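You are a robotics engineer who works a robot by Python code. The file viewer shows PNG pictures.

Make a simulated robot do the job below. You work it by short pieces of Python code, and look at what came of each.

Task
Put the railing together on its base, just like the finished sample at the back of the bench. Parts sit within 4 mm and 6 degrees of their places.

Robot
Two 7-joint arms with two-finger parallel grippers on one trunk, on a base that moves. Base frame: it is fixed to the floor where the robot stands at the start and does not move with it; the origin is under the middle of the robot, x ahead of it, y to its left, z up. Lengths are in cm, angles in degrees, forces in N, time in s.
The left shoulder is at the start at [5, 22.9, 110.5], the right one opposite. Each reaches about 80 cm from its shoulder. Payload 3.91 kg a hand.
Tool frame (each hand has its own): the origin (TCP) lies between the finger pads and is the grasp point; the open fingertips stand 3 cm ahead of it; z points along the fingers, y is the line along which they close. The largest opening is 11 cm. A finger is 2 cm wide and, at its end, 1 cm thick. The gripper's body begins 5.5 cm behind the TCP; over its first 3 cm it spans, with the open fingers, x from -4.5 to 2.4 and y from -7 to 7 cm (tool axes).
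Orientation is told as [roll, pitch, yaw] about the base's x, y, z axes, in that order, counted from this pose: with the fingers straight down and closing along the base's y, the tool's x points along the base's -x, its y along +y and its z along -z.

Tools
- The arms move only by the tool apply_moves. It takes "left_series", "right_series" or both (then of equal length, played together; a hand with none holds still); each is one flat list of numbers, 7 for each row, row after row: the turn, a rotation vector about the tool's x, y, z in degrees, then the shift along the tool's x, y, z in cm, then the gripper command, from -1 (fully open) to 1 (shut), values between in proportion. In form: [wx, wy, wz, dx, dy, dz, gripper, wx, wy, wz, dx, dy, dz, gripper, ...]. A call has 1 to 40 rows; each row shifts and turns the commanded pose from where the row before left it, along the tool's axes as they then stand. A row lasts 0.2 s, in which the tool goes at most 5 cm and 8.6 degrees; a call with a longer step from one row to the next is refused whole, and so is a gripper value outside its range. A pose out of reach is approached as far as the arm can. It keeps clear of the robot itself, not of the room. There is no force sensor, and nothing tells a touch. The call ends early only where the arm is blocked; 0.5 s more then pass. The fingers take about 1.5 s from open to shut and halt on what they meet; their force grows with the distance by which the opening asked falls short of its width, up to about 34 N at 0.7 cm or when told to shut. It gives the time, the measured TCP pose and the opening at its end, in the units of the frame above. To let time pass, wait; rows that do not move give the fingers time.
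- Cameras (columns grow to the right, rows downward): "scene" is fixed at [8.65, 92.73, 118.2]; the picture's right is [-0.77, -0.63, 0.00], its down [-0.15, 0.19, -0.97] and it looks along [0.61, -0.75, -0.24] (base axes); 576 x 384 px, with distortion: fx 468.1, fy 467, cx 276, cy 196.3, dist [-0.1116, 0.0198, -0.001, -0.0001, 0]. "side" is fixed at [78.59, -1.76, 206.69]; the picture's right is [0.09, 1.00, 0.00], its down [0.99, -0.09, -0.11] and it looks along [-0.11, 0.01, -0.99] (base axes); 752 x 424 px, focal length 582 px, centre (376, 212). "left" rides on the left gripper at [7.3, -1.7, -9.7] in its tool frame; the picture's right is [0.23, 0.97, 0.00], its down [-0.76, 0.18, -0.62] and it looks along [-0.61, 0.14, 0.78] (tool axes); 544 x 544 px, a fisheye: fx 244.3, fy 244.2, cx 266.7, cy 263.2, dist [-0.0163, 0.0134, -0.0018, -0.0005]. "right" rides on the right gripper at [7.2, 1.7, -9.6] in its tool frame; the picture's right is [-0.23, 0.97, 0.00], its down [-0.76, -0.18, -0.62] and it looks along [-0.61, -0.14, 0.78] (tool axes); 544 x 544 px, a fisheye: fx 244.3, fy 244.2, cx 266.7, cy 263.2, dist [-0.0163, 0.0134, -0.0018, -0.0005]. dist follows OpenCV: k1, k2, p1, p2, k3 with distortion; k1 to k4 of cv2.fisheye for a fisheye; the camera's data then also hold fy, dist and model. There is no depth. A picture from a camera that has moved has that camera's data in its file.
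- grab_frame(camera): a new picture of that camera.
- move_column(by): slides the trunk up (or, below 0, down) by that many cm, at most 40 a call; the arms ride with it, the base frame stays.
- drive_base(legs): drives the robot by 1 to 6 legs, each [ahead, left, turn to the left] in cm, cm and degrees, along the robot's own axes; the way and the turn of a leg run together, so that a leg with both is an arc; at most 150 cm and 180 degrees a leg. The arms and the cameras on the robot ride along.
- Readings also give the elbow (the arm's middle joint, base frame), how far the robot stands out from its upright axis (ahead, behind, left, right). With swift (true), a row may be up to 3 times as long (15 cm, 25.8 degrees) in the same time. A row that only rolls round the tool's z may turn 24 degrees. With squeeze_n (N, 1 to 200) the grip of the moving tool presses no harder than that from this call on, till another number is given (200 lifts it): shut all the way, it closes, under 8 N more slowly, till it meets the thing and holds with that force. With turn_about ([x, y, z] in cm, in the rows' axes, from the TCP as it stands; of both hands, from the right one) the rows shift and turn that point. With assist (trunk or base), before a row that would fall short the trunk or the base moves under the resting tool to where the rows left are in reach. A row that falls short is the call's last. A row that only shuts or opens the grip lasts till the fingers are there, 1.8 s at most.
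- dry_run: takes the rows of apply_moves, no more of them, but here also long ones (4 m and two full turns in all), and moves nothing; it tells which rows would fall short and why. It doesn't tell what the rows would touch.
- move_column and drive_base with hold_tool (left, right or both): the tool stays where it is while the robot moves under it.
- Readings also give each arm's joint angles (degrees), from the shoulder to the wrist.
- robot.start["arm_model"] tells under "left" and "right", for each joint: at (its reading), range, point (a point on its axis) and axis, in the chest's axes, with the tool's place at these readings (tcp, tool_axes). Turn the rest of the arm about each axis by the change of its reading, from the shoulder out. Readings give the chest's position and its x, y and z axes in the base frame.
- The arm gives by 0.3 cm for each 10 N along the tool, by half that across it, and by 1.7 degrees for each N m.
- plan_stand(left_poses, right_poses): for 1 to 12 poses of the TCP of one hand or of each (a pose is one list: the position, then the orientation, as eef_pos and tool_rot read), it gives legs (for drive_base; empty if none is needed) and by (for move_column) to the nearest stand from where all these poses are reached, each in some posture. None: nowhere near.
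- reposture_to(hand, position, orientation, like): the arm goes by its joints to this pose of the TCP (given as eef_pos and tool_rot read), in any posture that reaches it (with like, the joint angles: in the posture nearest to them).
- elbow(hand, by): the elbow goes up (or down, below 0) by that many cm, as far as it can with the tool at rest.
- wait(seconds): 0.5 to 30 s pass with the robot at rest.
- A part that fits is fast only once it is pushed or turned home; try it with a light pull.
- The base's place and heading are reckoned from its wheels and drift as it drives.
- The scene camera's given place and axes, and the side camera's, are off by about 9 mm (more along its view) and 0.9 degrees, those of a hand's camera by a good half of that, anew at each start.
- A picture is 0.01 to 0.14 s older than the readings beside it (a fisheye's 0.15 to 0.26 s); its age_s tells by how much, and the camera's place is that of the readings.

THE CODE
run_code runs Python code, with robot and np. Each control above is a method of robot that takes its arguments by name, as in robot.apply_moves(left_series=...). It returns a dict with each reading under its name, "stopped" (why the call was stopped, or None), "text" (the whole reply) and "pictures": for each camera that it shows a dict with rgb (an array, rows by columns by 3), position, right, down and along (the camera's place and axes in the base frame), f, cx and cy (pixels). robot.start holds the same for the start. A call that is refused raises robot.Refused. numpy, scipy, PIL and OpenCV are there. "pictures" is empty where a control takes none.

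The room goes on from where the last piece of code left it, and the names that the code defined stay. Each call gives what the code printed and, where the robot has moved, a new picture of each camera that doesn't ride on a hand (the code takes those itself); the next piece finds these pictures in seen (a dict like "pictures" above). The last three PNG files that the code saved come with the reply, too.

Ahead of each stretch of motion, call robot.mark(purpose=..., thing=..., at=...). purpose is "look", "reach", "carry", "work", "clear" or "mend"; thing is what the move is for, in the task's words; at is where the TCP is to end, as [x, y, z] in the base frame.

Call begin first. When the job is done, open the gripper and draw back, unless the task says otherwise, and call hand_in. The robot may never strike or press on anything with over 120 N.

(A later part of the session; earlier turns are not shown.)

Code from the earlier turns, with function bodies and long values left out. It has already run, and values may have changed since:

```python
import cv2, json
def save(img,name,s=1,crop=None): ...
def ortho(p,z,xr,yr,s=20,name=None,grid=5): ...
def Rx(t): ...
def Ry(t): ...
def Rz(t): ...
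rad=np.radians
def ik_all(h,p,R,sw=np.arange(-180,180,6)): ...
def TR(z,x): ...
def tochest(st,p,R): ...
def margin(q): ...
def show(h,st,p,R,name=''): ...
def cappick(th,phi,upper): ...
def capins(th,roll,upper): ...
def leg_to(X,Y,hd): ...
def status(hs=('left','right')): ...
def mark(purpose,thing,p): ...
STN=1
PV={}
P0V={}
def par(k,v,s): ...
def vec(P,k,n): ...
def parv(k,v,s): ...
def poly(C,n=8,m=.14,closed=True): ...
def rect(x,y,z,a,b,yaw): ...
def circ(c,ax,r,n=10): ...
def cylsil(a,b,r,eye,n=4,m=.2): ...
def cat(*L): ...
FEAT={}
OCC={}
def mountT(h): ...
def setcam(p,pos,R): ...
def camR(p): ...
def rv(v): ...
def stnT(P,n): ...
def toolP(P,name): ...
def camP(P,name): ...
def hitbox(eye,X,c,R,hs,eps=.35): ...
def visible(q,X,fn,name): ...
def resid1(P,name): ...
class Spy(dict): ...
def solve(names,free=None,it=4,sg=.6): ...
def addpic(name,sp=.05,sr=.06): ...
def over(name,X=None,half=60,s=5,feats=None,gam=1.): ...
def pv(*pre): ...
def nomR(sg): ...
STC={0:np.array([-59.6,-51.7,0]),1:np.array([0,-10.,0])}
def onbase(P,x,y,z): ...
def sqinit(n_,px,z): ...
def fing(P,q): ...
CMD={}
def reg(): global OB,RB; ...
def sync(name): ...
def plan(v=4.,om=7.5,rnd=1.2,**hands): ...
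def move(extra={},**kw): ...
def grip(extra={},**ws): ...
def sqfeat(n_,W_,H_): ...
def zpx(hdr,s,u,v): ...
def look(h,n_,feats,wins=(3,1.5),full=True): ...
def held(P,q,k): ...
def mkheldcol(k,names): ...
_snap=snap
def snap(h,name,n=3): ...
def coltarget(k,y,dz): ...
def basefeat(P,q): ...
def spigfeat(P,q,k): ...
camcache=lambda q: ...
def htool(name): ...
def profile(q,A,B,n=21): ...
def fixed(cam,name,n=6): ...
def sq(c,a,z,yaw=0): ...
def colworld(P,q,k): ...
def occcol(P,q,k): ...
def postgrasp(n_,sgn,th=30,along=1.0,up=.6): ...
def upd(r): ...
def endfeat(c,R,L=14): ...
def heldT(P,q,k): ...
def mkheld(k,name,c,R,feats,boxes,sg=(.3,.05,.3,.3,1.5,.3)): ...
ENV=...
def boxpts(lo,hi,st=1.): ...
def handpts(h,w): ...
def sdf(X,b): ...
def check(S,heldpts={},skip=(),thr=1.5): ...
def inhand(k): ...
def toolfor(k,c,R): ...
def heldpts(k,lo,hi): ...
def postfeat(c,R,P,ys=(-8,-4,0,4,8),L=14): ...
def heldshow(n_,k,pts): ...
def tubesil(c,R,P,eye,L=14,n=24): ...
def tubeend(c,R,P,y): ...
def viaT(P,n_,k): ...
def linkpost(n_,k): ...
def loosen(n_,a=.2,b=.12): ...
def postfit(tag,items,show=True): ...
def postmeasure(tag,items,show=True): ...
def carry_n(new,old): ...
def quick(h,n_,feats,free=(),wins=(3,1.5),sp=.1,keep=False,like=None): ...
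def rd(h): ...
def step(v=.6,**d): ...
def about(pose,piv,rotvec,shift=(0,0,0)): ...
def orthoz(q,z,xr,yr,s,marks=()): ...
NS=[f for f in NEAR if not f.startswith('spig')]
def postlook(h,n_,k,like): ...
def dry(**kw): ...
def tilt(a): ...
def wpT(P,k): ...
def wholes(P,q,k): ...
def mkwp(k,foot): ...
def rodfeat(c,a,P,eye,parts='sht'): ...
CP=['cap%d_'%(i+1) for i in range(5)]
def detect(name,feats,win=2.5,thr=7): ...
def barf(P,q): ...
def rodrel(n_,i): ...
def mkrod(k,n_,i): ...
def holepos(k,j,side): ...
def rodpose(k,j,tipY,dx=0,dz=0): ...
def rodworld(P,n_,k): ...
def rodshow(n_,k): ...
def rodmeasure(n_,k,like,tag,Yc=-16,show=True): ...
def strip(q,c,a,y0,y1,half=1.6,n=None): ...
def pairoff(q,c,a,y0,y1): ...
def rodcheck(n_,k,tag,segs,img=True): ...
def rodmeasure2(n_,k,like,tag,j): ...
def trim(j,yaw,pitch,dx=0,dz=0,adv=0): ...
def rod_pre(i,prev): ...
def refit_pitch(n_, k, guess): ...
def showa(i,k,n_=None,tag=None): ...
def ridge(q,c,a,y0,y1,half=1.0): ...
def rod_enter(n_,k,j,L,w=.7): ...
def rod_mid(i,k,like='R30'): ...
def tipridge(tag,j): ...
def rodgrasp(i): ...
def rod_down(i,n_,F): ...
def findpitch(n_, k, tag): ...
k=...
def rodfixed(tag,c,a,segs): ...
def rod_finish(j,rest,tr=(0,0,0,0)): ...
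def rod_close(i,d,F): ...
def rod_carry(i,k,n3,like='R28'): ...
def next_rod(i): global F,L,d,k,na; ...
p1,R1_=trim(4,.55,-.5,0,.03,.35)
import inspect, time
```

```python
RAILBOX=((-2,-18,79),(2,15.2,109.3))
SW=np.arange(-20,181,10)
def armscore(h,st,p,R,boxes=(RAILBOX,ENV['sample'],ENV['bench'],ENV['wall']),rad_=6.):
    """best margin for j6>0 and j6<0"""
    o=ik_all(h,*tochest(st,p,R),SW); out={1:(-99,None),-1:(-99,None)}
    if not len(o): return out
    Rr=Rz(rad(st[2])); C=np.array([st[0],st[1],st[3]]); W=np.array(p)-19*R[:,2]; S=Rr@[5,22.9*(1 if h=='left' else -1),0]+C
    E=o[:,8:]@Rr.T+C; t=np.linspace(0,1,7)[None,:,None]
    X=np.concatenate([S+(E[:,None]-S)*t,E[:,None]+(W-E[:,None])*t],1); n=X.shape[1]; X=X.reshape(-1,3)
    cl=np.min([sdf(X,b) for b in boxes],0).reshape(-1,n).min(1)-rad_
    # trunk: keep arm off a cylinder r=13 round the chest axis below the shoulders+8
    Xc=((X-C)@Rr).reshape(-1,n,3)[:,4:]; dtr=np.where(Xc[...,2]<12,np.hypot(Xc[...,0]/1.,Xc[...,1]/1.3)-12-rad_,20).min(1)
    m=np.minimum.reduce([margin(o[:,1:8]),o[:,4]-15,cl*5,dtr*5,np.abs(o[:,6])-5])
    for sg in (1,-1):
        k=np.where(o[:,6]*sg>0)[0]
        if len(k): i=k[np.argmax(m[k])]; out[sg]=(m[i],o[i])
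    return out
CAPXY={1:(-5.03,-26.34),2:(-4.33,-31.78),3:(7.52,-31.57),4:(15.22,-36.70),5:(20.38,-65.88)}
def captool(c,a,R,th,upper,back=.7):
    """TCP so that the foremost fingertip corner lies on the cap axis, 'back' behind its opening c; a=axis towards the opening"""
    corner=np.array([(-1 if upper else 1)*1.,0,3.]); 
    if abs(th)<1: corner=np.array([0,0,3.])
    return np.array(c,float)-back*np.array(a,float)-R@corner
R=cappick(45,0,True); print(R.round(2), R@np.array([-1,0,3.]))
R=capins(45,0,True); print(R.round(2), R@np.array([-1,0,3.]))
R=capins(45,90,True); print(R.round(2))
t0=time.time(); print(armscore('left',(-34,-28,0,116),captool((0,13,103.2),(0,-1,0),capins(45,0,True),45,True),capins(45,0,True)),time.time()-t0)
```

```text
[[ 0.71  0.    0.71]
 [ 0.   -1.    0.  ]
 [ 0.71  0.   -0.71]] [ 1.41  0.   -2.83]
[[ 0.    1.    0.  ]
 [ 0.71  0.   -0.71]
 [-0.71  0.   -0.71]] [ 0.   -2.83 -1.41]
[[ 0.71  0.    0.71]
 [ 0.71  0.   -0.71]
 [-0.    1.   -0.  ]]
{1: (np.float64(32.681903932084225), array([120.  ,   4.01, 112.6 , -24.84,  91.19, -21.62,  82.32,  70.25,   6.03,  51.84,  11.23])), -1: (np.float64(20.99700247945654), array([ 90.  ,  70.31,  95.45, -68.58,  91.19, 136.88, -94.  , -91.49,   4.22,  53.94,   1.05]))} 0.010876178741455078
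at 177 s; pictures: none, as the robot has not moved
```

```python
SW=np.arange(-15,181,15)
def pickbest(st3,i,th,up,phis=(-90,-60,-30,0,30),zs=(100,112,124)):
    b={1:(-99,),-1:(-99,)}
    for ph in phis:
        R=cappick(th,ph,up); p=captool((*CAPXY[i],79.72),(0,0,-1),R,th,up)
        for z in zs:
            o=armscore('left',(*st3,z),p,R)
            for sg in b:
                if o[sg][0]>b[sg][0]: b[sg]=(o[sg][0],ph,z,o[sg][1])
    return b
def insbest(st3,j,th,up,rolls=(-30,0,30,60,90),zs=(100,112,124)):
    b={1:(-99,),-1:(-99,)}
    for ro in rolls:
        R=capins(th,ro,up); p=captool((0,15,87.2+4*j),(0,-1,0),R,th,up)
        for z in zs:
            o=armscore('left',(*st3,z),p,R)
            for sg in b:
                if o[sg][0]>b[sg][0]: b[sg]=(o[sg][0],ro,z,o[sg][1])
    return b
t0=time.time(); RES={}
for Y in (-28,-36,-44):
  for hd in (-20,0,20):
    for th,up in ((30,True),(45,True),(60,True),(30,False)):
        st3=(-35,Y,hd); r=[pickbest(st3,i,th,up) for i in (1,4,5)]+[insbest(st3,j,th,up) for j in (0,4)]
        RES[(Y,hd,th,up)]=r
        print(Y,hd,th,int(up),' | '.join(' '.join('%3.0f'%x[sg][0] for x in r) for sg in (1,-1)))
print(time.time()-t0)
```

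```text
-28 -20 30 1   4  16 -99  33  29 |  12  16 -99  20  19
-28 -20 45 1   8  15   5  41  27 |  14  15   4  33  27
-28 -20 60 1  19  13   3  37  28 |  19  13   5  27  28
-28 -20 30 0  10  16 -99  26  25 |  12  16 -99  21  19
-28 0 30 1  13   4 -99  39  41 |  19   4 -99  25  25
-28 0 45 1  11   7 -99  53  45 |  22  11 -99  37  35
-28 0 60 1  24  15 -99  40  39 |  24  15 -99  40  39
-28 0 30 0  13   4 -99  32  31 |  19   4 -99  27  25
-28 20 30 1  19 -12 -99  39  41 |  21 -12 -99  29  27
-28 20 45 1  19  -9 -99  52  54 |  22   1 -99  39  38
-28 20 60 1  30   3 -99  48  47 |  30   4 -99  42  44
-28 20 30 0  19 -12 -99  31  32 |  21 -12 -99  29  28
-36 -20 30 1   9  16  15  15  15 |   9  16  15  11  10
-36 -20 45 1  14  16  15  33  28 |  14  17  16  23  22
-36 -20 60 1  21  17  15  30  28 |  21  17  16  30  25
-36 -20 30 0   9  16  15  12  13 |   9  16  15  11  11
-36 0 30 1  10  11 -99  23  23 |  16  15 -99  16  16
-36 0 45 1  21  11 -99  44  44 |  21  16 -99  28  27
-36 0 60 1  27  20   4  42  40 |  27  22   4  39  39
-36 0 30 0  10  11 -99  20  18 |  16  15 -99  16  17
-36 20 30 1  17   1 -99  22  24 |  27   8 -99  16  15
-36 20 45 1  22   2 -99  46  46 |  25  13 -99  30  31
-36 20 60 1  32  11 -99  54  55 |  32  18 -99  42  45
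-36 20 30 0  17   1 -99  16  18 |  27   8 -99  16  17
-44 -20 30 1  10  14  30 -99 -99 |  10  20  30 -99 -99
-44 -20 45 1  16  17  23  16  16 |  16  18  30  11  12
-44 -20 60 1  26  24  21  30  30 |  27  27  29  22  23
-44 -20 30 0  10  14  30 -99 -99 |  10  20  30 -99 -99
-44 0 30 1  10  15   7 -99   0 |  17  19   2 -99 -99
-44 0 45 1  22  14  15  26  26 |  22  26  11  17  19
-44 0 60 1  31  21  15  47  44 |  31  29  14  31  31
-44 0 30 0  10  15   2 -99 -99 |  17  19   7 -99 -99
-44 20 30 1  17  11 -99 -99 -99 |  28  17 -99 -99 -99
-44 20 45 1  22  12 -99  25  27 |  24  25 -99  17  17
-44 20 60 1  32  13 -99  49  52 |  32  28 -99  33  34
-44 20 30 0  17  11 -99 -99 -99 |  28  17 -99 -99 -99
10.488337278366089
at 177 s; pictures: none, as the robot has not moved
```

```python
ENV['bench']=((-8.3,-170,76),(36,22,79.8))
for j in range(5): ENV['rod%d'%j]=((-.9,-18.1,86.3+4*j),(.9,11,88.1+4*j))
for i in CAPXY: ENV['cap%d'%i]=((CAPXY[i][0]-.9,CAPXY[i][1]-.9,79),(CAPXY[i][0]+.9,CAPXY[i][1]+.9,81.85))
def handclear(h,p,R,w,skip=()):
    D=handpts(h,w); b=(99,)
    for part,X in D.items():
        Xw=X@R.T+p
        for k,bx in ENV.items():
            if k in skip or (part,k) in skip: continue
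            d=sdf(Xw,bx).min()
            if d<b[0]: b=(round(float(d),1),part,k)
    return b
for th in (45,50,55):
  for i in range(1,6):
    s=''
    for ph in (-60,-45,-30,-15,0,15,30):
        R=cappick(th,ph,True); p=captool((*CAPXY[i],79.72),(0,0,-1),R,th,True)
        c=handclear('left',p,R,3.2,skip=['cap%d'%k for k in range(1,i+1)]+[('fingers','bench')]); s+=' %d:%.1f %s/%s'%(ph,c[0],c[1][:2],c[2])
    print(th,i,s)
def braceR(th,roll):
    z=np.array([0,np.cos(rad(th)),-np.sin(rad(th))]); x=np.array([0,np.sin(rad(th)),np.cos(rad(th))]); return Ry(rad(-roll))@TR(z,x)
print(braceR(45,0).round(2),tilt(45).round(2),braceR(45,60).round(2))
```

```text
45 1  -60:0.7 bo/rod0 -45:1.7 fi/plug1 -30:1.6 fi/cap2 -15:1.7 fi/cap2 0:1.9 fi/cap2 15:1.7 fi/cap2 30:1.2 fi/cap2
45 2  -60:2.5 bo/plug1 -45:2.4 fi/rods -30:2.3 fi/rods -15:2.3 fi/rods 0:2.4 fi/rods 15:1.8 fi/rods 30:1.5 fi/rods
45 3  -60:-1.1 wr/poR -45:-0.2 wr/rod2 -30:1.6 bo/rod0 -15:1.7 bo/plug1 0:1.5 bo/rods 15:1.5 bo/rods 30:1.5 bo/rods
45 4  -60:0.1 fi/rods -45:-0.2 fi/rods -30:0.0 fi/rods -15:0.1 fi/rods 0:0.3 fi/sad1 15:-0.0 fi/sad1 30:-0.5 fi/sad1
45 5  -60:-1.1 bo/sad2 -45:-1.2 bo/sad2 -30:-1.9 bo/sad2 -15:-0.3 bo/sad2 0:1.4 bo/sad2 15:0.9 fi/sheet85 30:-0.1 fi/sheet85
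50 1  -60:0.7 bo/rod0 -45:1.7 fi/plug1 -30:1.6 fi/cap2 -15:1.7 fi/cap2 0:1.9 fi/cap2 15:1.7 fi/cap2 30:1.0 fi/cap2
50 2  -60:2.2 bo/plug1 -45:2.5 fi/rods -30:2.3 fi/rods -15:2.4 fi/rods 0:2.4 fi/rods 15:1.8 fi/rods 30:1.3 fi/rods
50 3  -60:-1.6 wr/poR -45:-0.5 wr/rod2 -30:0.9 bo/plug1 -15:0.9 bo/plug1 0:0.7 bo/rods 15:0.7 bo/rods 30:0.7 bo/rods
50 4  -60:0.1 fi/rods -45:-0.2 fi/rods -30:-0.2 fi/rods -15:-0.1 fi/rods 0:0.3 fi/rods 15:-0.1 fi/sad1 30:-0.5 fi/sad1
50 5  -60:-1.4 bo/sad2 -45:-1.9 bo/sad2 -30:-1.8 bo/sad2 -15:-0.3 bo/sad2 0:0.7 bo/rods 15:0.7 bo/rods 30:-0.1 fi/sheet85
55 1  -60:0.7 bo/rod0 -45:1.8 fi/plug1 -30:1.7 fi/cap2 -15:1.7 fi/cap2 0:1.9 fi/cap2 15:1.7 fi/cap2 30:0.9 fi/cap2
55 2  -60:2.1 bo/plug1 -45:2.6 fi/rods -30:2.4 fi/rods -15:2.4 fi/rods 0:2.5 fi/rods 15:1.8 fi/rods 30:1.1 fi/rods
55 3  -60:-1.6 wr/poR -45:-0.3 wr/rod1 -30:0.1 bo/plug1 -15:0.1 bo/plug1 0:-0.1 bo/rods 15:-0.1 bo/rods 30:-0.1 bo/rods
55 4  -60:0.1 fi/rods -45:-0.2 fi/rods -30:-0.4 fi/rods -15:-0.2 fi/rods 0:-0.1 bo/rods 15:-0.1 fi/sad1 30:-0.5 fi/sad1
55 5  -60:-2.0 bo/sad2 -45:-1.8 bo/sad2 -30:-2.0 bo/sad2 -15:-0.2 bo/sad2 0:-0.1 bo/rods 15:-0.1 bo/rods 30:-0.1 fi/sheet85
[[ 0.    1.    0.  ]
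 [ 0.71  0.    0.71]
 [ 0.71  0.   -0.71]] [[ 0.    1.    0.  ]
 [ 0.71 -0.    0.71]
 [ 0.71  0.   -0.71]] [[-0.61  0.5   0.61]
 [ 0.71  0.    0.71]
 [ 0.35  0.87 -0.35]]
at 177 s; pictures: none, as the robot has not moved
```

```python
q=fixed('side','sdA'); 
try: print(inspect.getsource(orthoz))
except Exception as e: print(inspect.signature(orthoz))
im=ortho(q,81.5,(-12,36),(-75,25),s=12); save(im,'a.png')
q2=fixed('scene','scA'); save(cv2.resize(q2['rgb'],None,fx=2,fy=2,interpolation=cv2.INTER_CUBIC),'b.png')
print([k for k in PV if k.startswith('rk') or k.startswith('bar') or k.startswith('cap') or k.startswith('cp')][:40]); print({k:round(v,2) for k,v in PV.items() if k.startswith('cap') or k.startswith('bar') or k.startswith('rk')})
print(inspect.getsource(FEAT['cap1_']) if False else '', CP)
```

```text
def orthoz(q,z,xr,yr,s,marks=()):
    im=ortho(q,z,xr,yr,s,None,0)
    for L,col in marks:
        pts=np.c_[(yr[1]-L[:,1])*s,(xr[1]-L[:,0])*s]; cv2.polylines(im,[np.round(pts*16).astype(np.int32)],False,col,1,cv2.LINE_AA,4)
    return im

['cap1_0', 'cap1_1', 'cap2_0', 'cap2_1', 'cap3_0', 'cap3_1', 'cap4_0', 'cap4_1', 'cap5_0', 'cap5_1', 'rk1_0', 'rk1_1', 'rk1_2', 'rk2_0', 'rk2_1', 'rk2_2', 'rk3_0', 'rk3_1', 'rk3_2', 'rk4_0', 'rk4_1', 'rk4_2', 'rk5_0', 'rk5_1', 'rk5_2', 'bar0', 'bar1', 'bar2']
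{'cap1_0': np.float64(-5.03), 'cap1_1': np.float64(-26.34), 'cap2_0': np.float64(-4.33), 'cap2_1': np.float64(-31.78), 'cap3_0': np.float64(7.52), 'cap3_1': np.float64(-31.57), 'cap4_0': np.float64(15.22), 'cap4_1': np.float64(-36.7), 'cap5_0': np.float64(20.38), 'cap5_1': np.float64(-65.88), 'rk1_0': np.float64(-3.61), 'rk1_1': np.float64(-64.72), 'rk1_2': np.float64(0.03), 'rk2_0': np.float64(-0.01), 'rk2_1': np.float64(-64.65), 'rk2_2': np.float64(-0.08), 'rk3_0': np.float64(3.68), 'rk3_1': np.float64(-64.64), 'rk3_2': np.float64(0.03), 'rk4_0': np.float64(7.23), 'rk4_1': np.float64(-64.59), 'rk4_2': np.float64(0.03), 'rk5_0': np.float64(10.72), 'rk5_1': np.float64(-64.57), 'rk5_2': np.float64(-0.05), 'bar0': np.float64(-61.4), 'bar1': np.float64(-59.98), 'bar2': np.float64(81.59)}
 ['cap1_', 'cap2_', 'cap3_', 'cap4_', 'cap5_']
at 177 s; pictures: a.png, b.png
```

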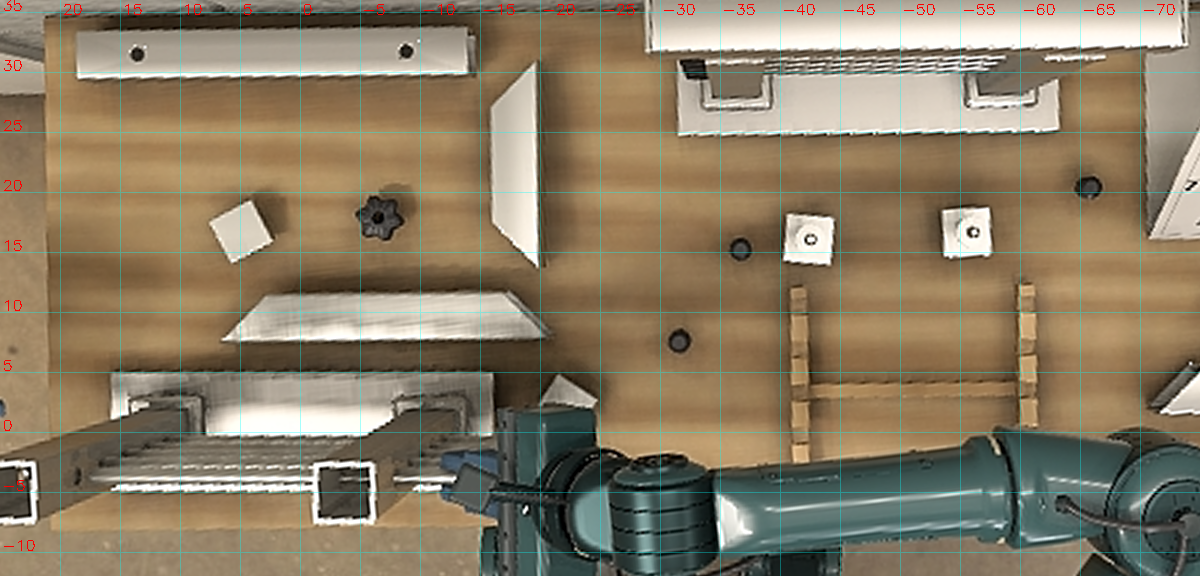

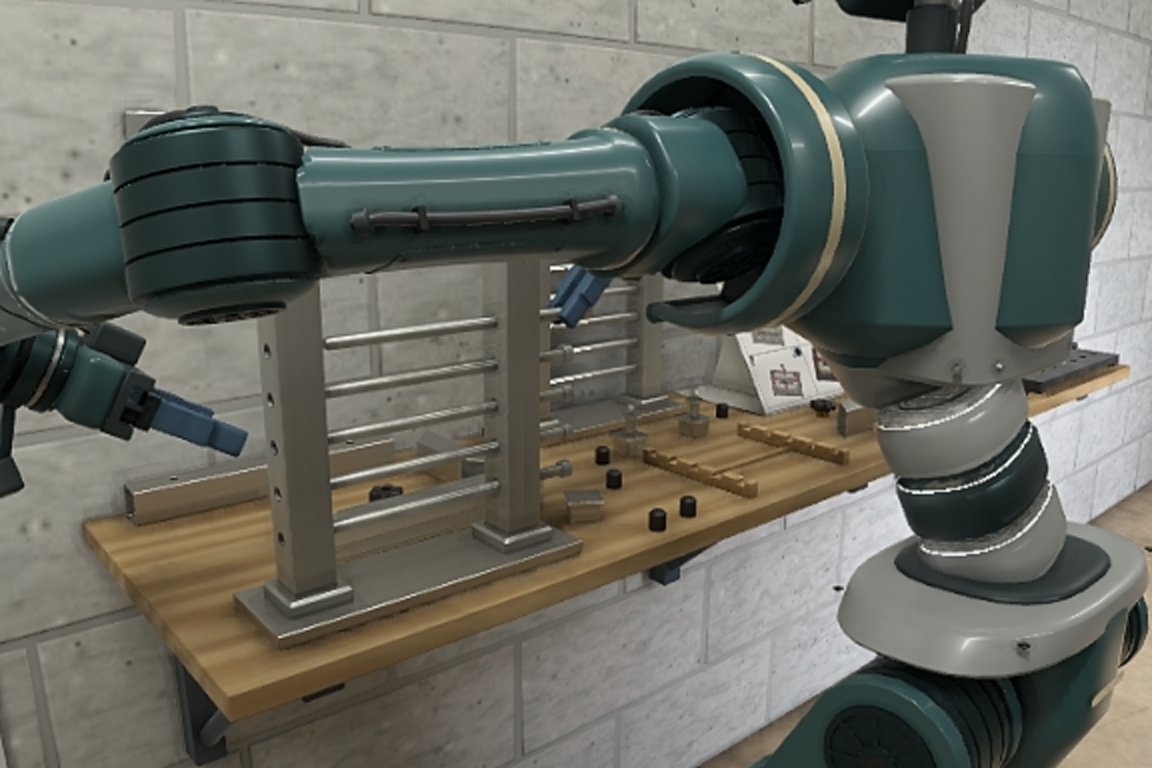

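```python
ENV.pop('rods',None); ENV['bar1']=((-5.4,-42.3,79),(12.4,-40.7,81.7)); ENV['bar2']=((-5.4,-61.5,79),(12.4,-59.9,81.7)); ENV['knob']=((16,-8.6,79),(20,-4.5,83))
TH=50
PH={1:(-45,-30,-15,0,15),3:(-30,-15,0,15),4:(-45,-30,-15),5:(0,10)}
def bracetool(j,R,y): return np.array([0,y,87.2+4*j])-R@np.array([1.,0,3.])
t0=time.time(); out=[]
for X in (-34,-37):
 for Y in (-40,-44,-48,-52):
  for hd in (-20,-10,0,10):
   for z in (104,110,116):
    st3=(X,Y,hd); r=[pickbest(st3,i,TH,True,PH[i],(z,)) for i in PH]+[insbest(st3,j,TH,True,(60,75),(z,)) for j in (0,4)]
    R=braceR(45,60); b=min(armscore('right',(*st3,z),bracetool(j,R,-14),R)[1][0] for j in (0,4))
    for sg in (1,-1): m=[x[sg][0] for x in r]+[b]; out.append((min(m),sg,X,Y,hd,z,np.round(m).astype(int).tolist()))
out.sort(key=lambda x:-x[0])
for sg in (1,-1):
    for o in [o for o in out if o[1]==sg][:8]: print(o)
print(time.time()-t0)
```

```text
(np.float64(-6.094807517236394), 1, -37, -48, 0, 110, [2, 7, 7, 3, 11, 24, -6])
(-99, 1, -34, -40, -20, 104, [-99, -99, -18, 16, 25, 14, -99])
(-99, 1, -34, -40, -20, 110, [-99, 5, 1, 14, 21, 15, -99])
(-99, 1, -34, -40, -20, 116, [-21, 13, -2, 11, 18, 21, -99])
(-99, 1, -34, -40, -10, 104, [-99, 4, -14, 1, 30, 24, -99])
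(-99, 1, -34, -40, -10, 110, [-99, 11, -1, -99, 36, 22, -99])
(-99, 1, -34, -40, -10, 116, [-17, 18, 0, -99, 32, 28, 0])
(-99, 1, -34, -40, 0, 104, [-99, 9, -5, -99, 41, 34, 0])
(np.float64(-6.094807517236394), -1, -37, -48, 0, 110, [2, 15, 16, 3, 2, 16, -6])
(-99, -1, -34, -40, -20, 104, [-99, -99, -11, 16, 20, 14, -99])
(-99, -1, -34, -40, -20, 110, [-99, 5, 2, 14, 21, 15, -99])
(-99, -1, -34, -40, -20, 116, [-21, 13, 17, 12, 6, 18, -99])
(-99, -1, -34, -40, -10, 104, [-99, 4, -8, 1, 24, 21, -99])
(-99, -1, -34, -40, -10, 110, [-99, 11, 3, -99, 25, 21, -99])
(-99, -1, -34, -40, -10, 116, [-17, 18, 18, -99, 27, 22, 0])
(-99, -1, -34, -40, 0, 104, [-99, 9, -4, -99, 27, 25, 0])
5.342658519744873
at 177 s; pictures: none, as the robot has not moved
```

```python
for st in ((-35,-44,0,112),(-38,-44,-10,116)):
    print(st)
    for ro in (0,30,45,60,75):
        for j in (0,4):
            R=braceR(45,ro); show('right',st,bracetool(j,R,-14),R,'br%d j%d'%(ro,j))
    for ph in (-60,-45,-30,0,30):
        R=cappick(TH,ph,True); show('left',st,captool((*CAPXY[1],79.72),(0,0,-1),R,TH,True),R,'cap1 %d'%ph)
```

```text
(-35, -44, 0, 112)
br0 j0      | j6+1: m 14 sw  78 [30..126] q[  73   -9  -91   83 -109   44    3] | j6-1: m  7 sw  30 [30..36] q[ 43 -16 -61  83  46 -71 163]
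br0 j4      | j6+1: m 14 sw  96 [48..150] q[100  -9 -88  85 -84  46   5] | j6-1: m  9 sw 138 [132..138] q[ 127  -14 -115   85  151  -22  157]
br30 j0     | j6+1: m 13 sw  78 [48..114] q[  70  -10  -97   94 -151   52   17] | j6-1: m 13 sw  84 [18..114] q[  75  -10 -100   94   30  -50 -158]
br30 j4     | j6+1: m 13 sw  96 [54..144] q[  98  -10  -89   98 -125   55   20] | j6-1: m 13 sw 102 [84..144] q[ 103  -10  -92   98   57  -51 -157]
br45 j0     | j6+1: m  1 sw 120 [] q[  98  -22 -122   96 -163   50   57] | j6-1: m 12 sw  78 [12..108] q[  68  -11 -101   96   11  -58 -160]
br45 j4     | j6+1: m 11 sw  96 [54..138] q[  96  -12  -91  102 -142   62   22] | j6-1: m 11 sw  96 [84..138] q[  96  -12  -91  102   38  -62 -158]
br60 j0     | j6+1: m  4 sw   0 [] q[  9 -18 -64  95 160  49 -49] | j6-1: m 12 sw  30 [6..96] q[ 30 -11 -79  95 -17 -56 158]
br60 j4     | j6+1: m  8 sw 108 [96..120] q[ 103  -15 -100  105 -155   65   30] | j6-1: m  9 sw  96 [48..120] q[  94  -14  -94  105   22  -68 -159]
br75 j0     | j6+1: m 14 sw  42 [-6..78] q[ 36  -9 -90  93 147  54  -9] | j6-1: m 13 sw  24 [-6..90] q[ 23 -10 -79  93 -36 -47 157]
br75 j4     | j6+1: m  2 sw  24 [] q[ 32 -21 -70 105 162  67 -43] | j6-1: m  8 sw  54 [42..108] q[ 56 -15 -82 105  -9 -73 162]
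cap1 -60    | j6+1: m  5 sw   0 [0..162] q[ -16   -8   26  139 -127  107  -65] | j6-1: m  5 sw   0 [0..162] q[ -16   -8   26  139   53 -107  115]
cap1 -45 left NO
cap1 -30 left NO
cap1 0 left NO
cap1 30     | j6+1: m  3 sw -48 [] q[-42 -18 -30 141 118  63  37] | j6-1: m  3 sw -48 [] q[ -42  -18  -30  141  -62  -63 -143]
(-38, -44, -10, 116)
br0 j0      | j6+1: m  1 sw  72 [] q[ 66 -22 -91  62 -98  43 -22] | j6-1: m  1 sw  72 [] q[ 66 -22 -91  62  82 -43 158]
br0 j4      | j6+1: m  2 sw  96 [] q[ 96 -21 -92  69 -74  44 -14] | j6-1: m  2 sw  96 [] q[ 96 -21 -92  69 106 -44 166]
br30 j0     | j6+1: m  5 sw  60 [] q[  55  -18  -90   77 -149   45   -9] | j6-1: m  4 sw  54 [] q[ 51 -19 -87  77  30 -47 167]
br30 j4     | j6+1: m  3 sw  90 [] q[  90  -20  -90   85 -124   48    6] | j6-1: m  3 sw 102 [] q[  99  -20  -96   85   60  -41 -168]
br45 j0     | j6-1: m  5 sw  42 [42..48] q[ 40 -18 -84  80   8 -47 162]
br45 j4     | j6+1: m  3 sw  84 [] q[  83  -20  -90   91 -146   54    7] | j6-1: m  3 sw  90 [] q[  88  -20  -93   91   35  -52 -169]
br60 j0     | j6-1: m  6 sw  36 [24..42] q[ 34 -17 -85  80 -13 -42 161]
br60 j4     | j6+1: m  2 sw  96 [] q[  89  -21  -99   94 -162   55   19] | j6-1: m  2 sw  60 [] q[ 62 -21 -84  94   9 -62 169]
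br75 j0     | j6+1: m  7 sw  36 [18..60] q[ 31 -16 -89  77 143  37 -10] | j6-1: m  7 sw  30 [18..30] q[ 27 -16 -85  77 -37 -35 165]
br75 j4     | j6-1: m  3 sw  60 [] q[ 58 -20 -89  94  -8 -59 168]
cap1 -60    | j6+1: m 11 sw   6 [0..156] q[ -20  -10   37  133 -125  100  -72] | j6-1: m 11 sw   6 [-114..156] q[ -20  -10   37  133   55 -100  108]
cap1 -45    | j6+1: m  5 sw   6 [6..120] q[ -29  -16   33  139 -130   86  -64] | j6-1: m  5 sw   6 [6..120] q[-29 -16  33 139  50 -86 116]
cap1 -30    | j6+1: m  1 sw   0 [] q[ -37  -21   25  143 -140   70  -55] | j6-1: m  1 sw   0 [] q[-37 -21  25 143  40 -70 125]
cap1 0 left NO
cap1 30     | j6+1: m  7 sw -42 [-42..18] q[-41 -16 -19 137 121  62  47] | j6-1: m  7 sw -42 [-42..18] q[ -41  -16  -19  137  -59  -62 -133]
at 177 s; pictures: none, as the robot has not moved
```

```python
SW=np.arange(-30,181,10)
def fmt(o): return ' | '.join('%4.0f sw%4.0f %s'%(o[sg][0],o[sg][1][0],np.round(o[sg][1][1:8]).astype(int)) if o[sg][1] is not None else 'NO' for sg in (1,-1))
for z in (116,126):
    st=(-33.8,-28.3,.2,z); print(st)
    for i,phs in ((1,(-75,-60,-45,-30)),(2,(-60,-45,-30)),(3,(-30,-15,0)),(4,(-45,-30,-15))):
        for ph in phs:
            R=cappick(TH,ph,True); print(' cap',i,ph,fmt(armscore('left',st,captool((*CAPXY[i],79.72),(0,0,-1),R,TH,True),R)))
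    for j in (0,4):
        for ro in (0,30,60):
            R=capins(TH,ro,True); print(' ins',j,ro,fmt(armscore('left',st,captool((0,15,87.2+4*j),(0,-1,0),R,TH,True),R)))
        R=braceR(35,0); print(' br',j,fmt(armscore('right',st,bracetool(j,R,-14),R)))
```

```text
(-33.8, -28.3, 0.2, 116)
 cap 1 -75    6 sw  10 [ -16   14  -19  131 -135   77  -47] |    6 sw  10 [-16  14 -19 131  45 -77 133]
 cap 1 -60    9 sw  10 [ -20   19  -27  135 -151   64  -28] |    9 sw  10 [-20  19 -27 135  29 -64 152]
 cap 1 -45 NO |    7 sw  30 [  -2   37  -56  137   -2  -57 -155]
 cap 1 -30   -7 sw  10 [-10  28 -57 137 159  65  34] |   -7 sw  10 [ -10   28  -57  137  -21  -65 -146]
 cap 2 -60    3 sw  10 [  -9   18  -42  131 -161   63  -14] |   13 sw  50 [  25   37  -77  131   11  -52 -152]
 cap 2 -45 NO |    5 sw  30 [  11   29  -70  132   -6  -64 -145]
 cap 2 -30  -11 sw  20 [  8  22 -74 130 158  76  48] |  -11 sw  20 [   8   22  -74  130  -22  -76 -132]
 cap 3 -30 NO |    5 sw  10 [   4    8  -45  117   -7  -66 -161]
 cap 3 -15    7 sw  10 [  6   5 -53 114 157  74  39] |   19 sw  20 [  13   10  -59  114  -19  -77 -133]
 cap 3 0   12 sw  20 [ 17   4 -65 108 152  89  61] |   20 sw  30 [  24    7  -71  108  -22  -92 -111]
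 cap 4 -45  -25 sw  20 [  21    4  -44   97 -163   59    2] |  -10 sw -10 [  9 -14 -25  97   9 -64 157]
 cap 4 -30  -20 sw 140 [ 100   -9 -143   97 -163   46  133] |   -1 sw   0 [  11   -8  -37   97   -7  -62 -172]
 cap 4 -15    4 sw  10 [ 17  -6 -49  94 160  69  37] |    6 sw  10 [  17   -6  -49   94  -20  -69 -143]
 ins 0 0   40 sw 110 [-20  91  -5  85 -45  75  69] |   35 sw 100 [ -21   85    4   85  127  -80 -106]
 ins 0 30   46 sw 120 [ 54 101 -90  95 -24  51  32] |   33 sw  70 [ -33   56   37   95  110  -79 -121]
 ins 0 60   46 sw 140 [ 30 101 -85  95  25  52 -33] |   31 sw 160 [ -24  108  -46   95 -133  -61  133]
 br 0   34 sw  50 [  39   21  -68  110 -118   51  -20] |   23 sw  20 [ 18   7 -44 110  53 -72 144]
 ins 4 0   32 sw 120 [  4 114 -24  89 -26  83  70] |   24 sw 100 [ 25 101 -30  89 140 -91 -98]
 ins 4 30   37 sw  90 [ 87 110 -86 102 -43  74  64] |   34 sw  80 [ 109  110 -100  102  130  -80 -110]
 ins 4 60   34 sw  50 [-31  47  61 108 -62  81  54] |   34 sw  50 [ -31   47   61  108  118  -81 -126]
 br 4   25 sw  30 [  41    5  -44  119 -118   84  -11] |   12 sw  10 [ 30  -8 -33 119  52 -99 160]
(-33.8, -28.3, 0.2, 126)
 cap 1 -75    6 sw  10 [ -19   13  -20  113 -132   62  -62] |    6 sw  10 [-19  13 -20 113  48 -62 118]
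 cap 1 -60   16 sw  20 [ -18   26  -35  117 -148   42  -29] |   26 sw  80 [  40   45 -105  117  -16  -32 -117]
 cap 1 -45   11 sw  80 [  48   37 -120  119  153   54   89] |   11 sw  30 [  -5   36  -59  119  -10  -39 -150]
 cap 1 -30   -7 sw  20 [ -3  32 -67 118 150  52  55] |   -7 sw  20 [  -3   32  -67  118  -30  -52 -125]
 cap 2 -60    6 sw  10 [ -12   19  -42  113 -158   43  -22] |   22 sw  50 [  20   35  -81  113    2  -36 -149]
 cap 2 -45    4 sw  70 [  45   27 -115  114  160   57   84] |    5 sw  30 [   8   30  -73  114  -15  -46 -138]
 cap 2 -30  -11 sw  20 [  6  24 -76 112 150  59  59] |  -11 sw  20 [   6   24  -76  112  -30  -59 -121]
 cap 3 -30 NO |    5 sw  20 [   6   14  -54  101  -12  -48 -146]
 cap 3 -15   10 sw  20 [ 10  11 -62  98 154  60  57] |   17 sw  20 [  10   11  -62   98  -26  -60 -123]
 cap 3 0   13 sw  20 [ 13   6 -67  92 147  74  73] |   21 sw  30 [  20    8  -75   92  -27  -78 -101]
 cap 4 -45  -22 sw  20 [  18    4  -46   81 -164   41   -1] |  -10 sw -10 [  7 -12 -24  81  14 -46 151]
 cap 4 -30 NO |   -2 sw   0 [   9   -7  -37   82   -9  -43 -169]
 cap 4 -15    6 sw  20 [ 20  -1 -58  78 158  55  54] |    7 sw  20 [  20   -1  -58   78  -22  -55 -126]
 ins 0 0   43 sw 110 [ 26  79 -57  73 -49  71  62] |   39 sw 100 [   8   75  -32   73  122  -76 -114]
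 ins 0 30   42 sw 130 [  8  88 -57  83 -13  47  15] |   39 sw  70 [ -24   51   22   83  105  -75 -133]
 ins 0 60   49 sw 140 [-12  84 -47  79  24  54 -38] |   19 sw 150 [  53   85 -120   79 -145  -57  135]
 br 0   39 sw  40 [  25   17  -63   97 -118   46  -40] |   32 sw  40 [ 25  17 -63  97  62 -46 140]
 ins 4 0   40 sw 120 [ -5 104 -22  88 -32  75  66] |   31 sw 100 [  76   94  -89   88  131  -84 -103]
 ins 4 30   41 sw 110 [ 66 106 -89 100 -33  58  45] |   27 sw  70 [ -39   60   47  100  114  -82 -114]
 ins 4 60   37 sw 130 [ 46 110 -90 102  14  50 -19] |   33 sw  50 [ -29   38   51  102  111  -81 -139]
 br 4   28 sw  30 [  29   11  -49  116 -123   73  -23] |   20 sw  20 [ 23   5 -43 116  53 -80 152]
at 177 s; pictures: none, as the robot has not moved
```

```python
SW=np.arange(0,151,15)
PH={1:(-60,-45,-30,-15),2:(-60,-40,-20),3:(-30,-15,0),4:(-45,-30,-15),5:(0,10)}
t0=time.time(); out=[]
for X in (-34,-38,-42):
 for Y in (-32,-36,-40,-44,-48):
  for hd in (-15,0,15):
   for z in (116,124):
    st3=(X,Y,hd); r=[pickbest(st3,i,TH,True,PH[i],(z,)) for i in PH]+[insbest(st3,j,TH,True,(15,45),(z,)) for j in (0,4)]
    R=braceR(35,0); b=min(armscore('right',(*st3,z),bracetool(j,R,-14),R)[1][0] for j in (0,4))
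    m=[x[-1][0] for x in r]+[b]; out.append((X,Y,hd,z,np.round(m).astype(int)))
for name,idx in (('all',range(8)),('1-4',(0,1,2,3,5,6,7)),('1-3',(0,1,2,5,6,7)),('4-5',(3,4,5,7)),('3-5',(2,3,4,5,6,7))):
    print(name)
    for o in sorted(out,key=lambda o:-o[4][list(idx)].min())[:4]: print('  ',o)
print(time.time()-t0)
```

```text
all
   (-34, -44, -15, 116, array([ 6,  3,  8, 14, 14, 14, 18,  2]))
   (-34, -40, -15, 116, array([ 3,  1, 11, 18,  4, 26, 19, 10]))
   (-34, -44, -15, 124, array([18, 18, 22, 16,  8,  4, 17,  1]))
   (-34, -48, 0, 116, array([13, 10, 15, 20,  2,  1, 16, 11]))
1-4
   (-42, -40, 15, 116, array([ 26,  24,  35,  21, -99,  20,  30,  36]))
   (-38, -40, 15, 116, array([ 23,  22,  34,  19, -99,  23,  30,  36]))
   (-38, -36, 15, 124, array([ 27,  32,  32,  18, -99,  20,  34,  32]))
   (-42, -32, 0, 116, array([ 19,  22,  30,  18, -99,  35,  32,  36]))
1-3
   (-42, -32, 0, 124, array([ 28,  31,  28,  15, -99,  37,  38,  32]))
   (-42, -36, 0, 124, array([ 27,  29,  31,  17, -99,  26,  34,  27]))
   (-38, -32, 15, 124, array([ 30,  28,  25,  13, -99,  37,  38,  27]))
   (-42, -32, 15, 116, array([ 25,  28,  25,  12, -99,  34,  35,  32]))
4-5
   (-34, -40, -15, 116, array([ 3,  1, 11, 18,  4, 26, 19, 10]))
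   (-34, -44, -15, 116, array([ 6,  3,  8, 14, 14, 14, 18,  2]))
   (-34, -44, -15, 124, array([18, 18, 22, 16,  8,  4, 17,  1]))
   (-34, -48, 0, 116, array([13, 10, 15, 20,  2,  1, 16, 11]))
3-5
   (-34, -40, -15, 116, array([ 3,  1, 11, 18,  4, 26, 19, 10]))
   (-34, -44, -15, 116, array([ 6,  3,  8, 14, 14, 14, 18,  2]))
   (-34, -44, -15, 124, array([18, 18, 22, 16,  8,  4, 17,  1]))
   (-34, -48, 0, 116, array([13, 10, 15, 20,  2,  1, 16, 11]))
6.801073312759399
at 177 s; pictures: none, as the robot has not moved
```

```python
mark('carry','fifth rod',CMD['right'][0]+[0,2.3,0])
ok=rod_finish(4,2.3); print(ok)
import dis
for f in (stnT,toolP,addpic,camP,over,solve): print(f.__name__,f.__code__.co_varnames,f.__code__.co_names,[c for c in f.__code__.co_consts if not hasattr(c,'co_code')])
print(STN,STC,{k:(round(v,3),round(P0V[k],3)) for k,v in PV.items() if k.startswith('stn')}); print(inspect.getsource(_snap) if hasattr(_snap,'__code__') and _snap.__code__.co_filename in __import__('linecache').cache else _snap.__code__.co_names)
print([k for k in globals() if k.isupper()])
```

```text
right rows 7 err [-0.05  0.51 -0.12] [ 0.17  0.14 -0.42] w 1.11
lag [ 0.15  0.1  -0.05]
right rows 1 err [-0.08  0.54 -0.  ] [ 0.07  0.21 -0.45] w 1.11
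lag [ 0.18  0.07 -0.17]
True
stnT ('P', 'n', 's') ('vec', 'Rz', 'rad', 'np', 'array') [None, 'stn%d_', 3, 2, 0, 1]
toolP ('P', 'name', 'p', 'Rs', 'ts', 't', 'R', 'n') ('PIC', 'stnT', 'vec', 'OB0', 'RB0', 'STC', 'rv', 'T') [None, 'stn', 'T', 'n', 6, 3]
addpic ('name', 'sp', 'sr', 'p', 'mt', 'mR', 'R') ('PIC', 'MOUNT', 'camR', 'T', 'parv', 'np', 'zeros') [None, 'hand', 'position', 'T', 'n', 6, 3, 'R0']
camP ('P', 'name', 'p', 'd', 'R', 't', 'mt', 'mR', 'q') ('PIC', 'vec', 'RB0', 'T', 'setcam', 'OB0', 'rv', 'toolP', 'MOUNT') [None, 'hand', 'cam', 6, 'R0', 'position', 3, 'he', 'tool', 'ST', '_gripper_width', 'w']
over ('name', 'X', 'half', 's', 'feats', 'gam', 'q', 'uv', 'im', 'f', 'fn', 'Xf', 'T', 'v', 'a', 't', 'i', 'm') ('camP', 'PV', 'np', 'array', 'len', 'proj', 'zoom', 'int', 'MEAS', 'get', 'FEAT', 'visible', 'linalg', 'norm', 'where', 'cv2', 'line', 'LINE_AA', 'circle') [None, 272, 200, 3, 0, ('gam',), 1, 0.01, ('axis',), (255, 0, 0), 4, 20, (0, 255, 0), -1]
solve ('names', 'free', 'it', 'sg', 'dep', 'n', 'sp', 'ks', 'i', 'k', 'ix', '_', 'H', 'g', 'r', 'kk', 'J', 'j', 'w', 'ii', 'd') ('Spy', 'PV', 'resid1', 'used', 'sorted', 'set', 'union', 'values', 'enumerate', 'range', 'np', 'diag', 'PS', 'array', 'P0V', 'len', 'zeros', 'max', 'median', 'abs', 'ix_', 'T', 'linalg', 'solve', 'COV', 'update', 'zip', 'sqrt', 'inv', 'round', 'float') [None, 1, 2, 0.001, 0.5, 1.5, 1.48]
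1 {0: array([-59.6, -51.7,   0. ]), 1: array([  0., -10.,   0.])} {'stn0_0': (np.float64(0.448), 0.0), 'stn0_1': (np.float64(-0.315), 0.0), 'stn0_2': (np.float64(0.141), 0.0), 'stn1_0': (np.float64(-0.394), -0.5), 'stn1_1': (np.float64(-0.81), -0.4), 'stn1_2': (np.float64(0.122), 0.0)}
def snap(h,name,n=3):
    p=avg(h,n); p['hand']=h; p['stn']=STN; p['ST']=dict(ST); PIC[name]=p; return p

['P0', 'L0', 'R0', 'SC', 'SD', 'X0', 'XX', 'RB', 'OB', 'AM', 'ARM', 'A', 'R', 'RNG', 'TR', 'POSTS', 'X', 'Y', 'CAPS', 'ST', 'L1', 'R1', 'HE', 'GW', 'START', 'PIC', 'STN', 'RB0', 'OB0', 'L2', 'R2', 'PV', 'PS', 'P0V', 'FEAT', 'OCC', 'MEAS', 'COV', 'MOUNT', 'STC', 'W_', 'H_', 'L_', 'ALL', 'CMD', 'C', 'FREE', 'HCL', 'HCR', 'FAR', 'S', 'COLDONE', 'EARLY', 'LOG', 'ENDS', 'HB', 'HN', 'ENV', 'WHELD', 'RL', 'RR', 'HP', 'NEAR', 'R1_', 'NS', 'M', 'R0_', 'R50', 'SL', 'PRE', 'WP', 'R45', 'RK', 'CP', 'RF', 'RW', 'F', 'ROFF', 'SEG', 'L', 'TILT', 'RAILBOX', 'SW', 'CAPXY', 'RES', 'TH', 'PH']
at 179 s; pictures: scene, side
```

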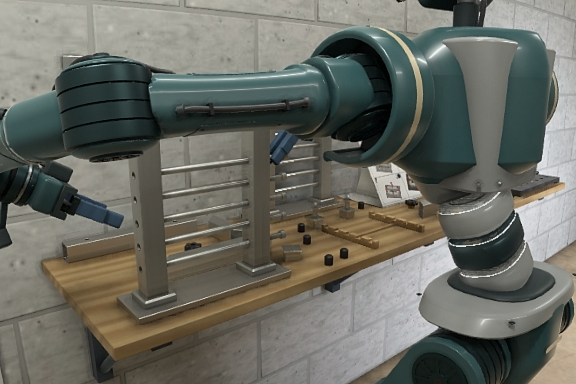

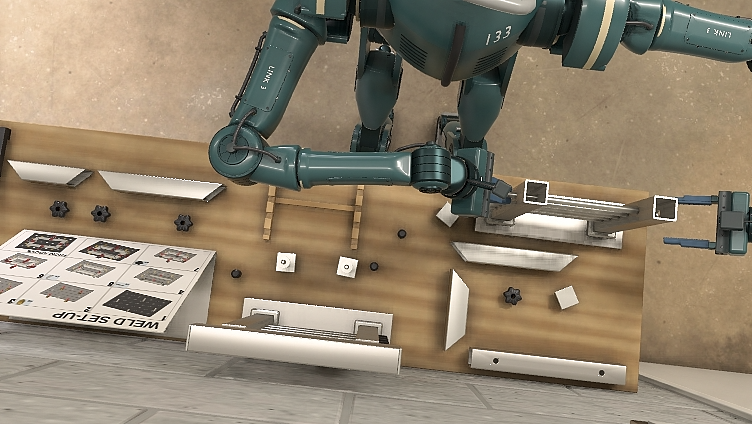

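```python
p,R=CMD['right']; pk=np.array([0,-33,114.])
mark('clear','fifth rod',pk)
grip(right=2.9)
move(v=3.5,right=[(p-4.2*R[:,2],None,None,1.6),(pk,Rz(rad(-6))@tilt(52),0.)])
status()
leg=leg_to(-42,-36,8); print(leg)
Rc=cappick(TH,-45,True)
mark('reach','first black cap',captool((*CAPXY[1],79.72),(0,0,-1),Rc,TH,True))
r=upd(robot.drive_base(legs=[leg])); print(r['text'][:200]); status()
```

```text
right w 2.9 err [-0.1   0.58  0.01]
right rows 10 err [ 0.01  0.51 -0.03] [-0.07  0.32 -0.31] w 0.0
left [ 0.26 19.7  98.94] z [-0.0, -0.867, -0.498] x [0.006, 0.498, -0.867] w 6.6 q [56, 90, -72, 74, 151, -97, -112] elb [-27.  26. 116.]
right [  0.01 -32.49 113.97] z [0.083, 0.783, -0.617] x [0.072, 0.613, 0.787] w 0.0 q [89, 55, -68, 131, -71, 54, -6] elb [ -9. -75. 117.]
stand [-33.83 -28.28   0.19 116.54] t 182.5
[-8.702837630967075, -7.1184086887293665, 7.806990055337312]
time: 184.0
left_eef_pos: [58.63, 57.37, 98.87]
left_tool_rot: [0.8, -60.3, -95.2]
left_gripper_width: 6.6
left_joint angles: [55.7, 89.8, -71.6, 73.6, 151.3, -96.7, -112.1]
left_elbow: [31.91, 65.44,
left [-14.67  15.79  98.87] z [0.12, -0.86, -0.495] x [-0.06, 0.492, -0.869] w 6.6 q [56, 90, -72, 74, 151, -97, -112] elb [-42.  18. 116.]
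right [ -7.92 -35.88 113.98] z [-0.021, 0.787, -0.617] x [-0.011, 0.617, 0.787] w 0.0 q [89, 55, -68, 131, -71, 54, -6] elb [-11. -79. 117.]
stand [-41.61 -36.27   7.89 116.57] t 184.0
at 184 s; pictures: scene, side
```

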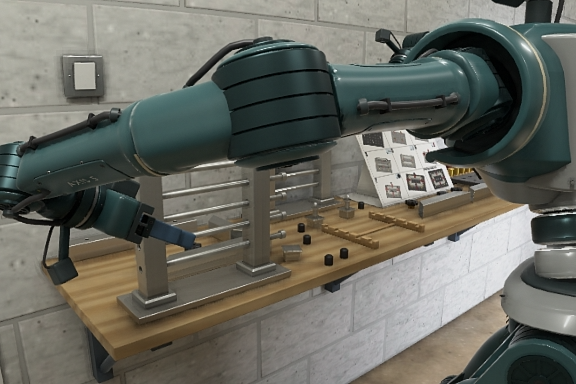

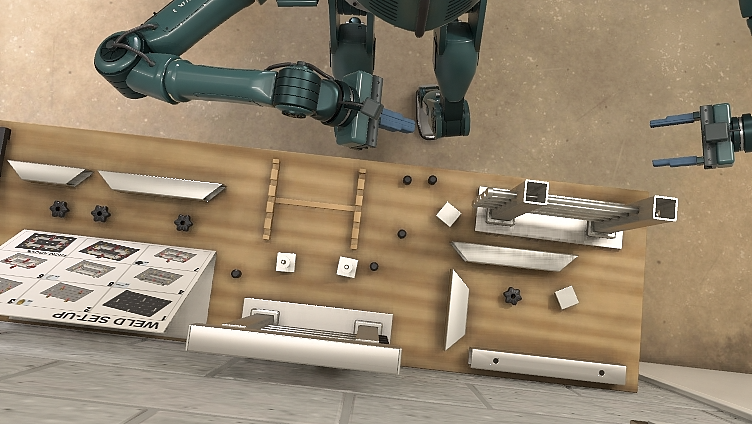

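```python
def newstn():
    global STN
    old=vec(PV,'stn%d_'%STN,3); STC[STN+1]=STC[STN].copy(); STN+=1; parv('stn%d_'%STN,old,(1.5,1.5,1.5))
newstn()
snap('left','s2L'); addpic('s2L',.15,.15); snap('right','s2R'); addpic('s2R',.15,.15)
print(list(FEAT)); print(NS); print(list(OCC))
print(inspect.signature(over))
F2=['base','mit1','mit2','plug1','plug2','holewpL','holewpR','silwpL','silwpR','topwpL','topwpR','cap1_','cap2_','cap3_','cap4_','sad1','sad2']
save(np.hstack([over('s2L',(272,272),272,1,F2) if False else over('s2L',(272,272),270,2,F2),over('s2R',(272,272),270,2,F2)]),'a.png')
```

```text
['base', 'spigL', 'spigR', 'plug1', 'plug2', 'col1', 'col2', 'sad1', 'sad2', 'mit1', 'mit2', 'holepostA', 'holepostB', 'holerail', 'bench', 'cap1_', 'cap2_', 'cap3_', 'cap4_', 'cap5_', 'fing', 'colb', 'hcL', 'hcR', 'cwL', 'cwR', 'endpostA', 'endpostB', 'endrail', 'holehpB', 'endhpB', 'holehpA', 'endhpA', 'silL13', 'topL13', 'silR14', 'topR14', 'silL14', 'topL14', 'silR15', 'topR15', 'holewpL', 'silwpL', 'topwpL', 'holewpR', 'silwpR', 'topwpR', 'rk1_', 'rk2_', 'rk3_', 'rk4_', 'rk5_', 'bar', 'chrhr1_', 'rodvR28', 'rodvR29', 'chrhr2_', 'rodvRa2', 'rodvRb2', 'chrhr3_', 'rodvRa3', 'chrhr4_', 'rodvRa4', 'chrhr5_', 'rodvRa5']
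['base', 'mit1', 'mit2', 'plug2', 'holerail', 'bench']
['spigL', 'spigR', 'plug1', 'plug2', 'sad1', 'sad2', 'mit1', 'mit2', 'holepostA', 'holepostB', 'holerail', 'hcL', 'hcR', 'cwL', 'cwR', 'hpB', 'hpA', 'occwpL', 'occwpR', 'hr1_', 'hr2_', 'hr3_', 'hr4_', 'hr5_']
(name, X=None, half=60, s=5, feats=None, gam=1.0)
at 184 s; pictures: none, as the robot has not moved
```

```python
save(over('s2L',(272,272),270,2,F2),'a.png'); save(over('s2R',(272,272),270,2,F2),'b.png')
```

```text
at 184 s; pictures: a.png, b.png
```

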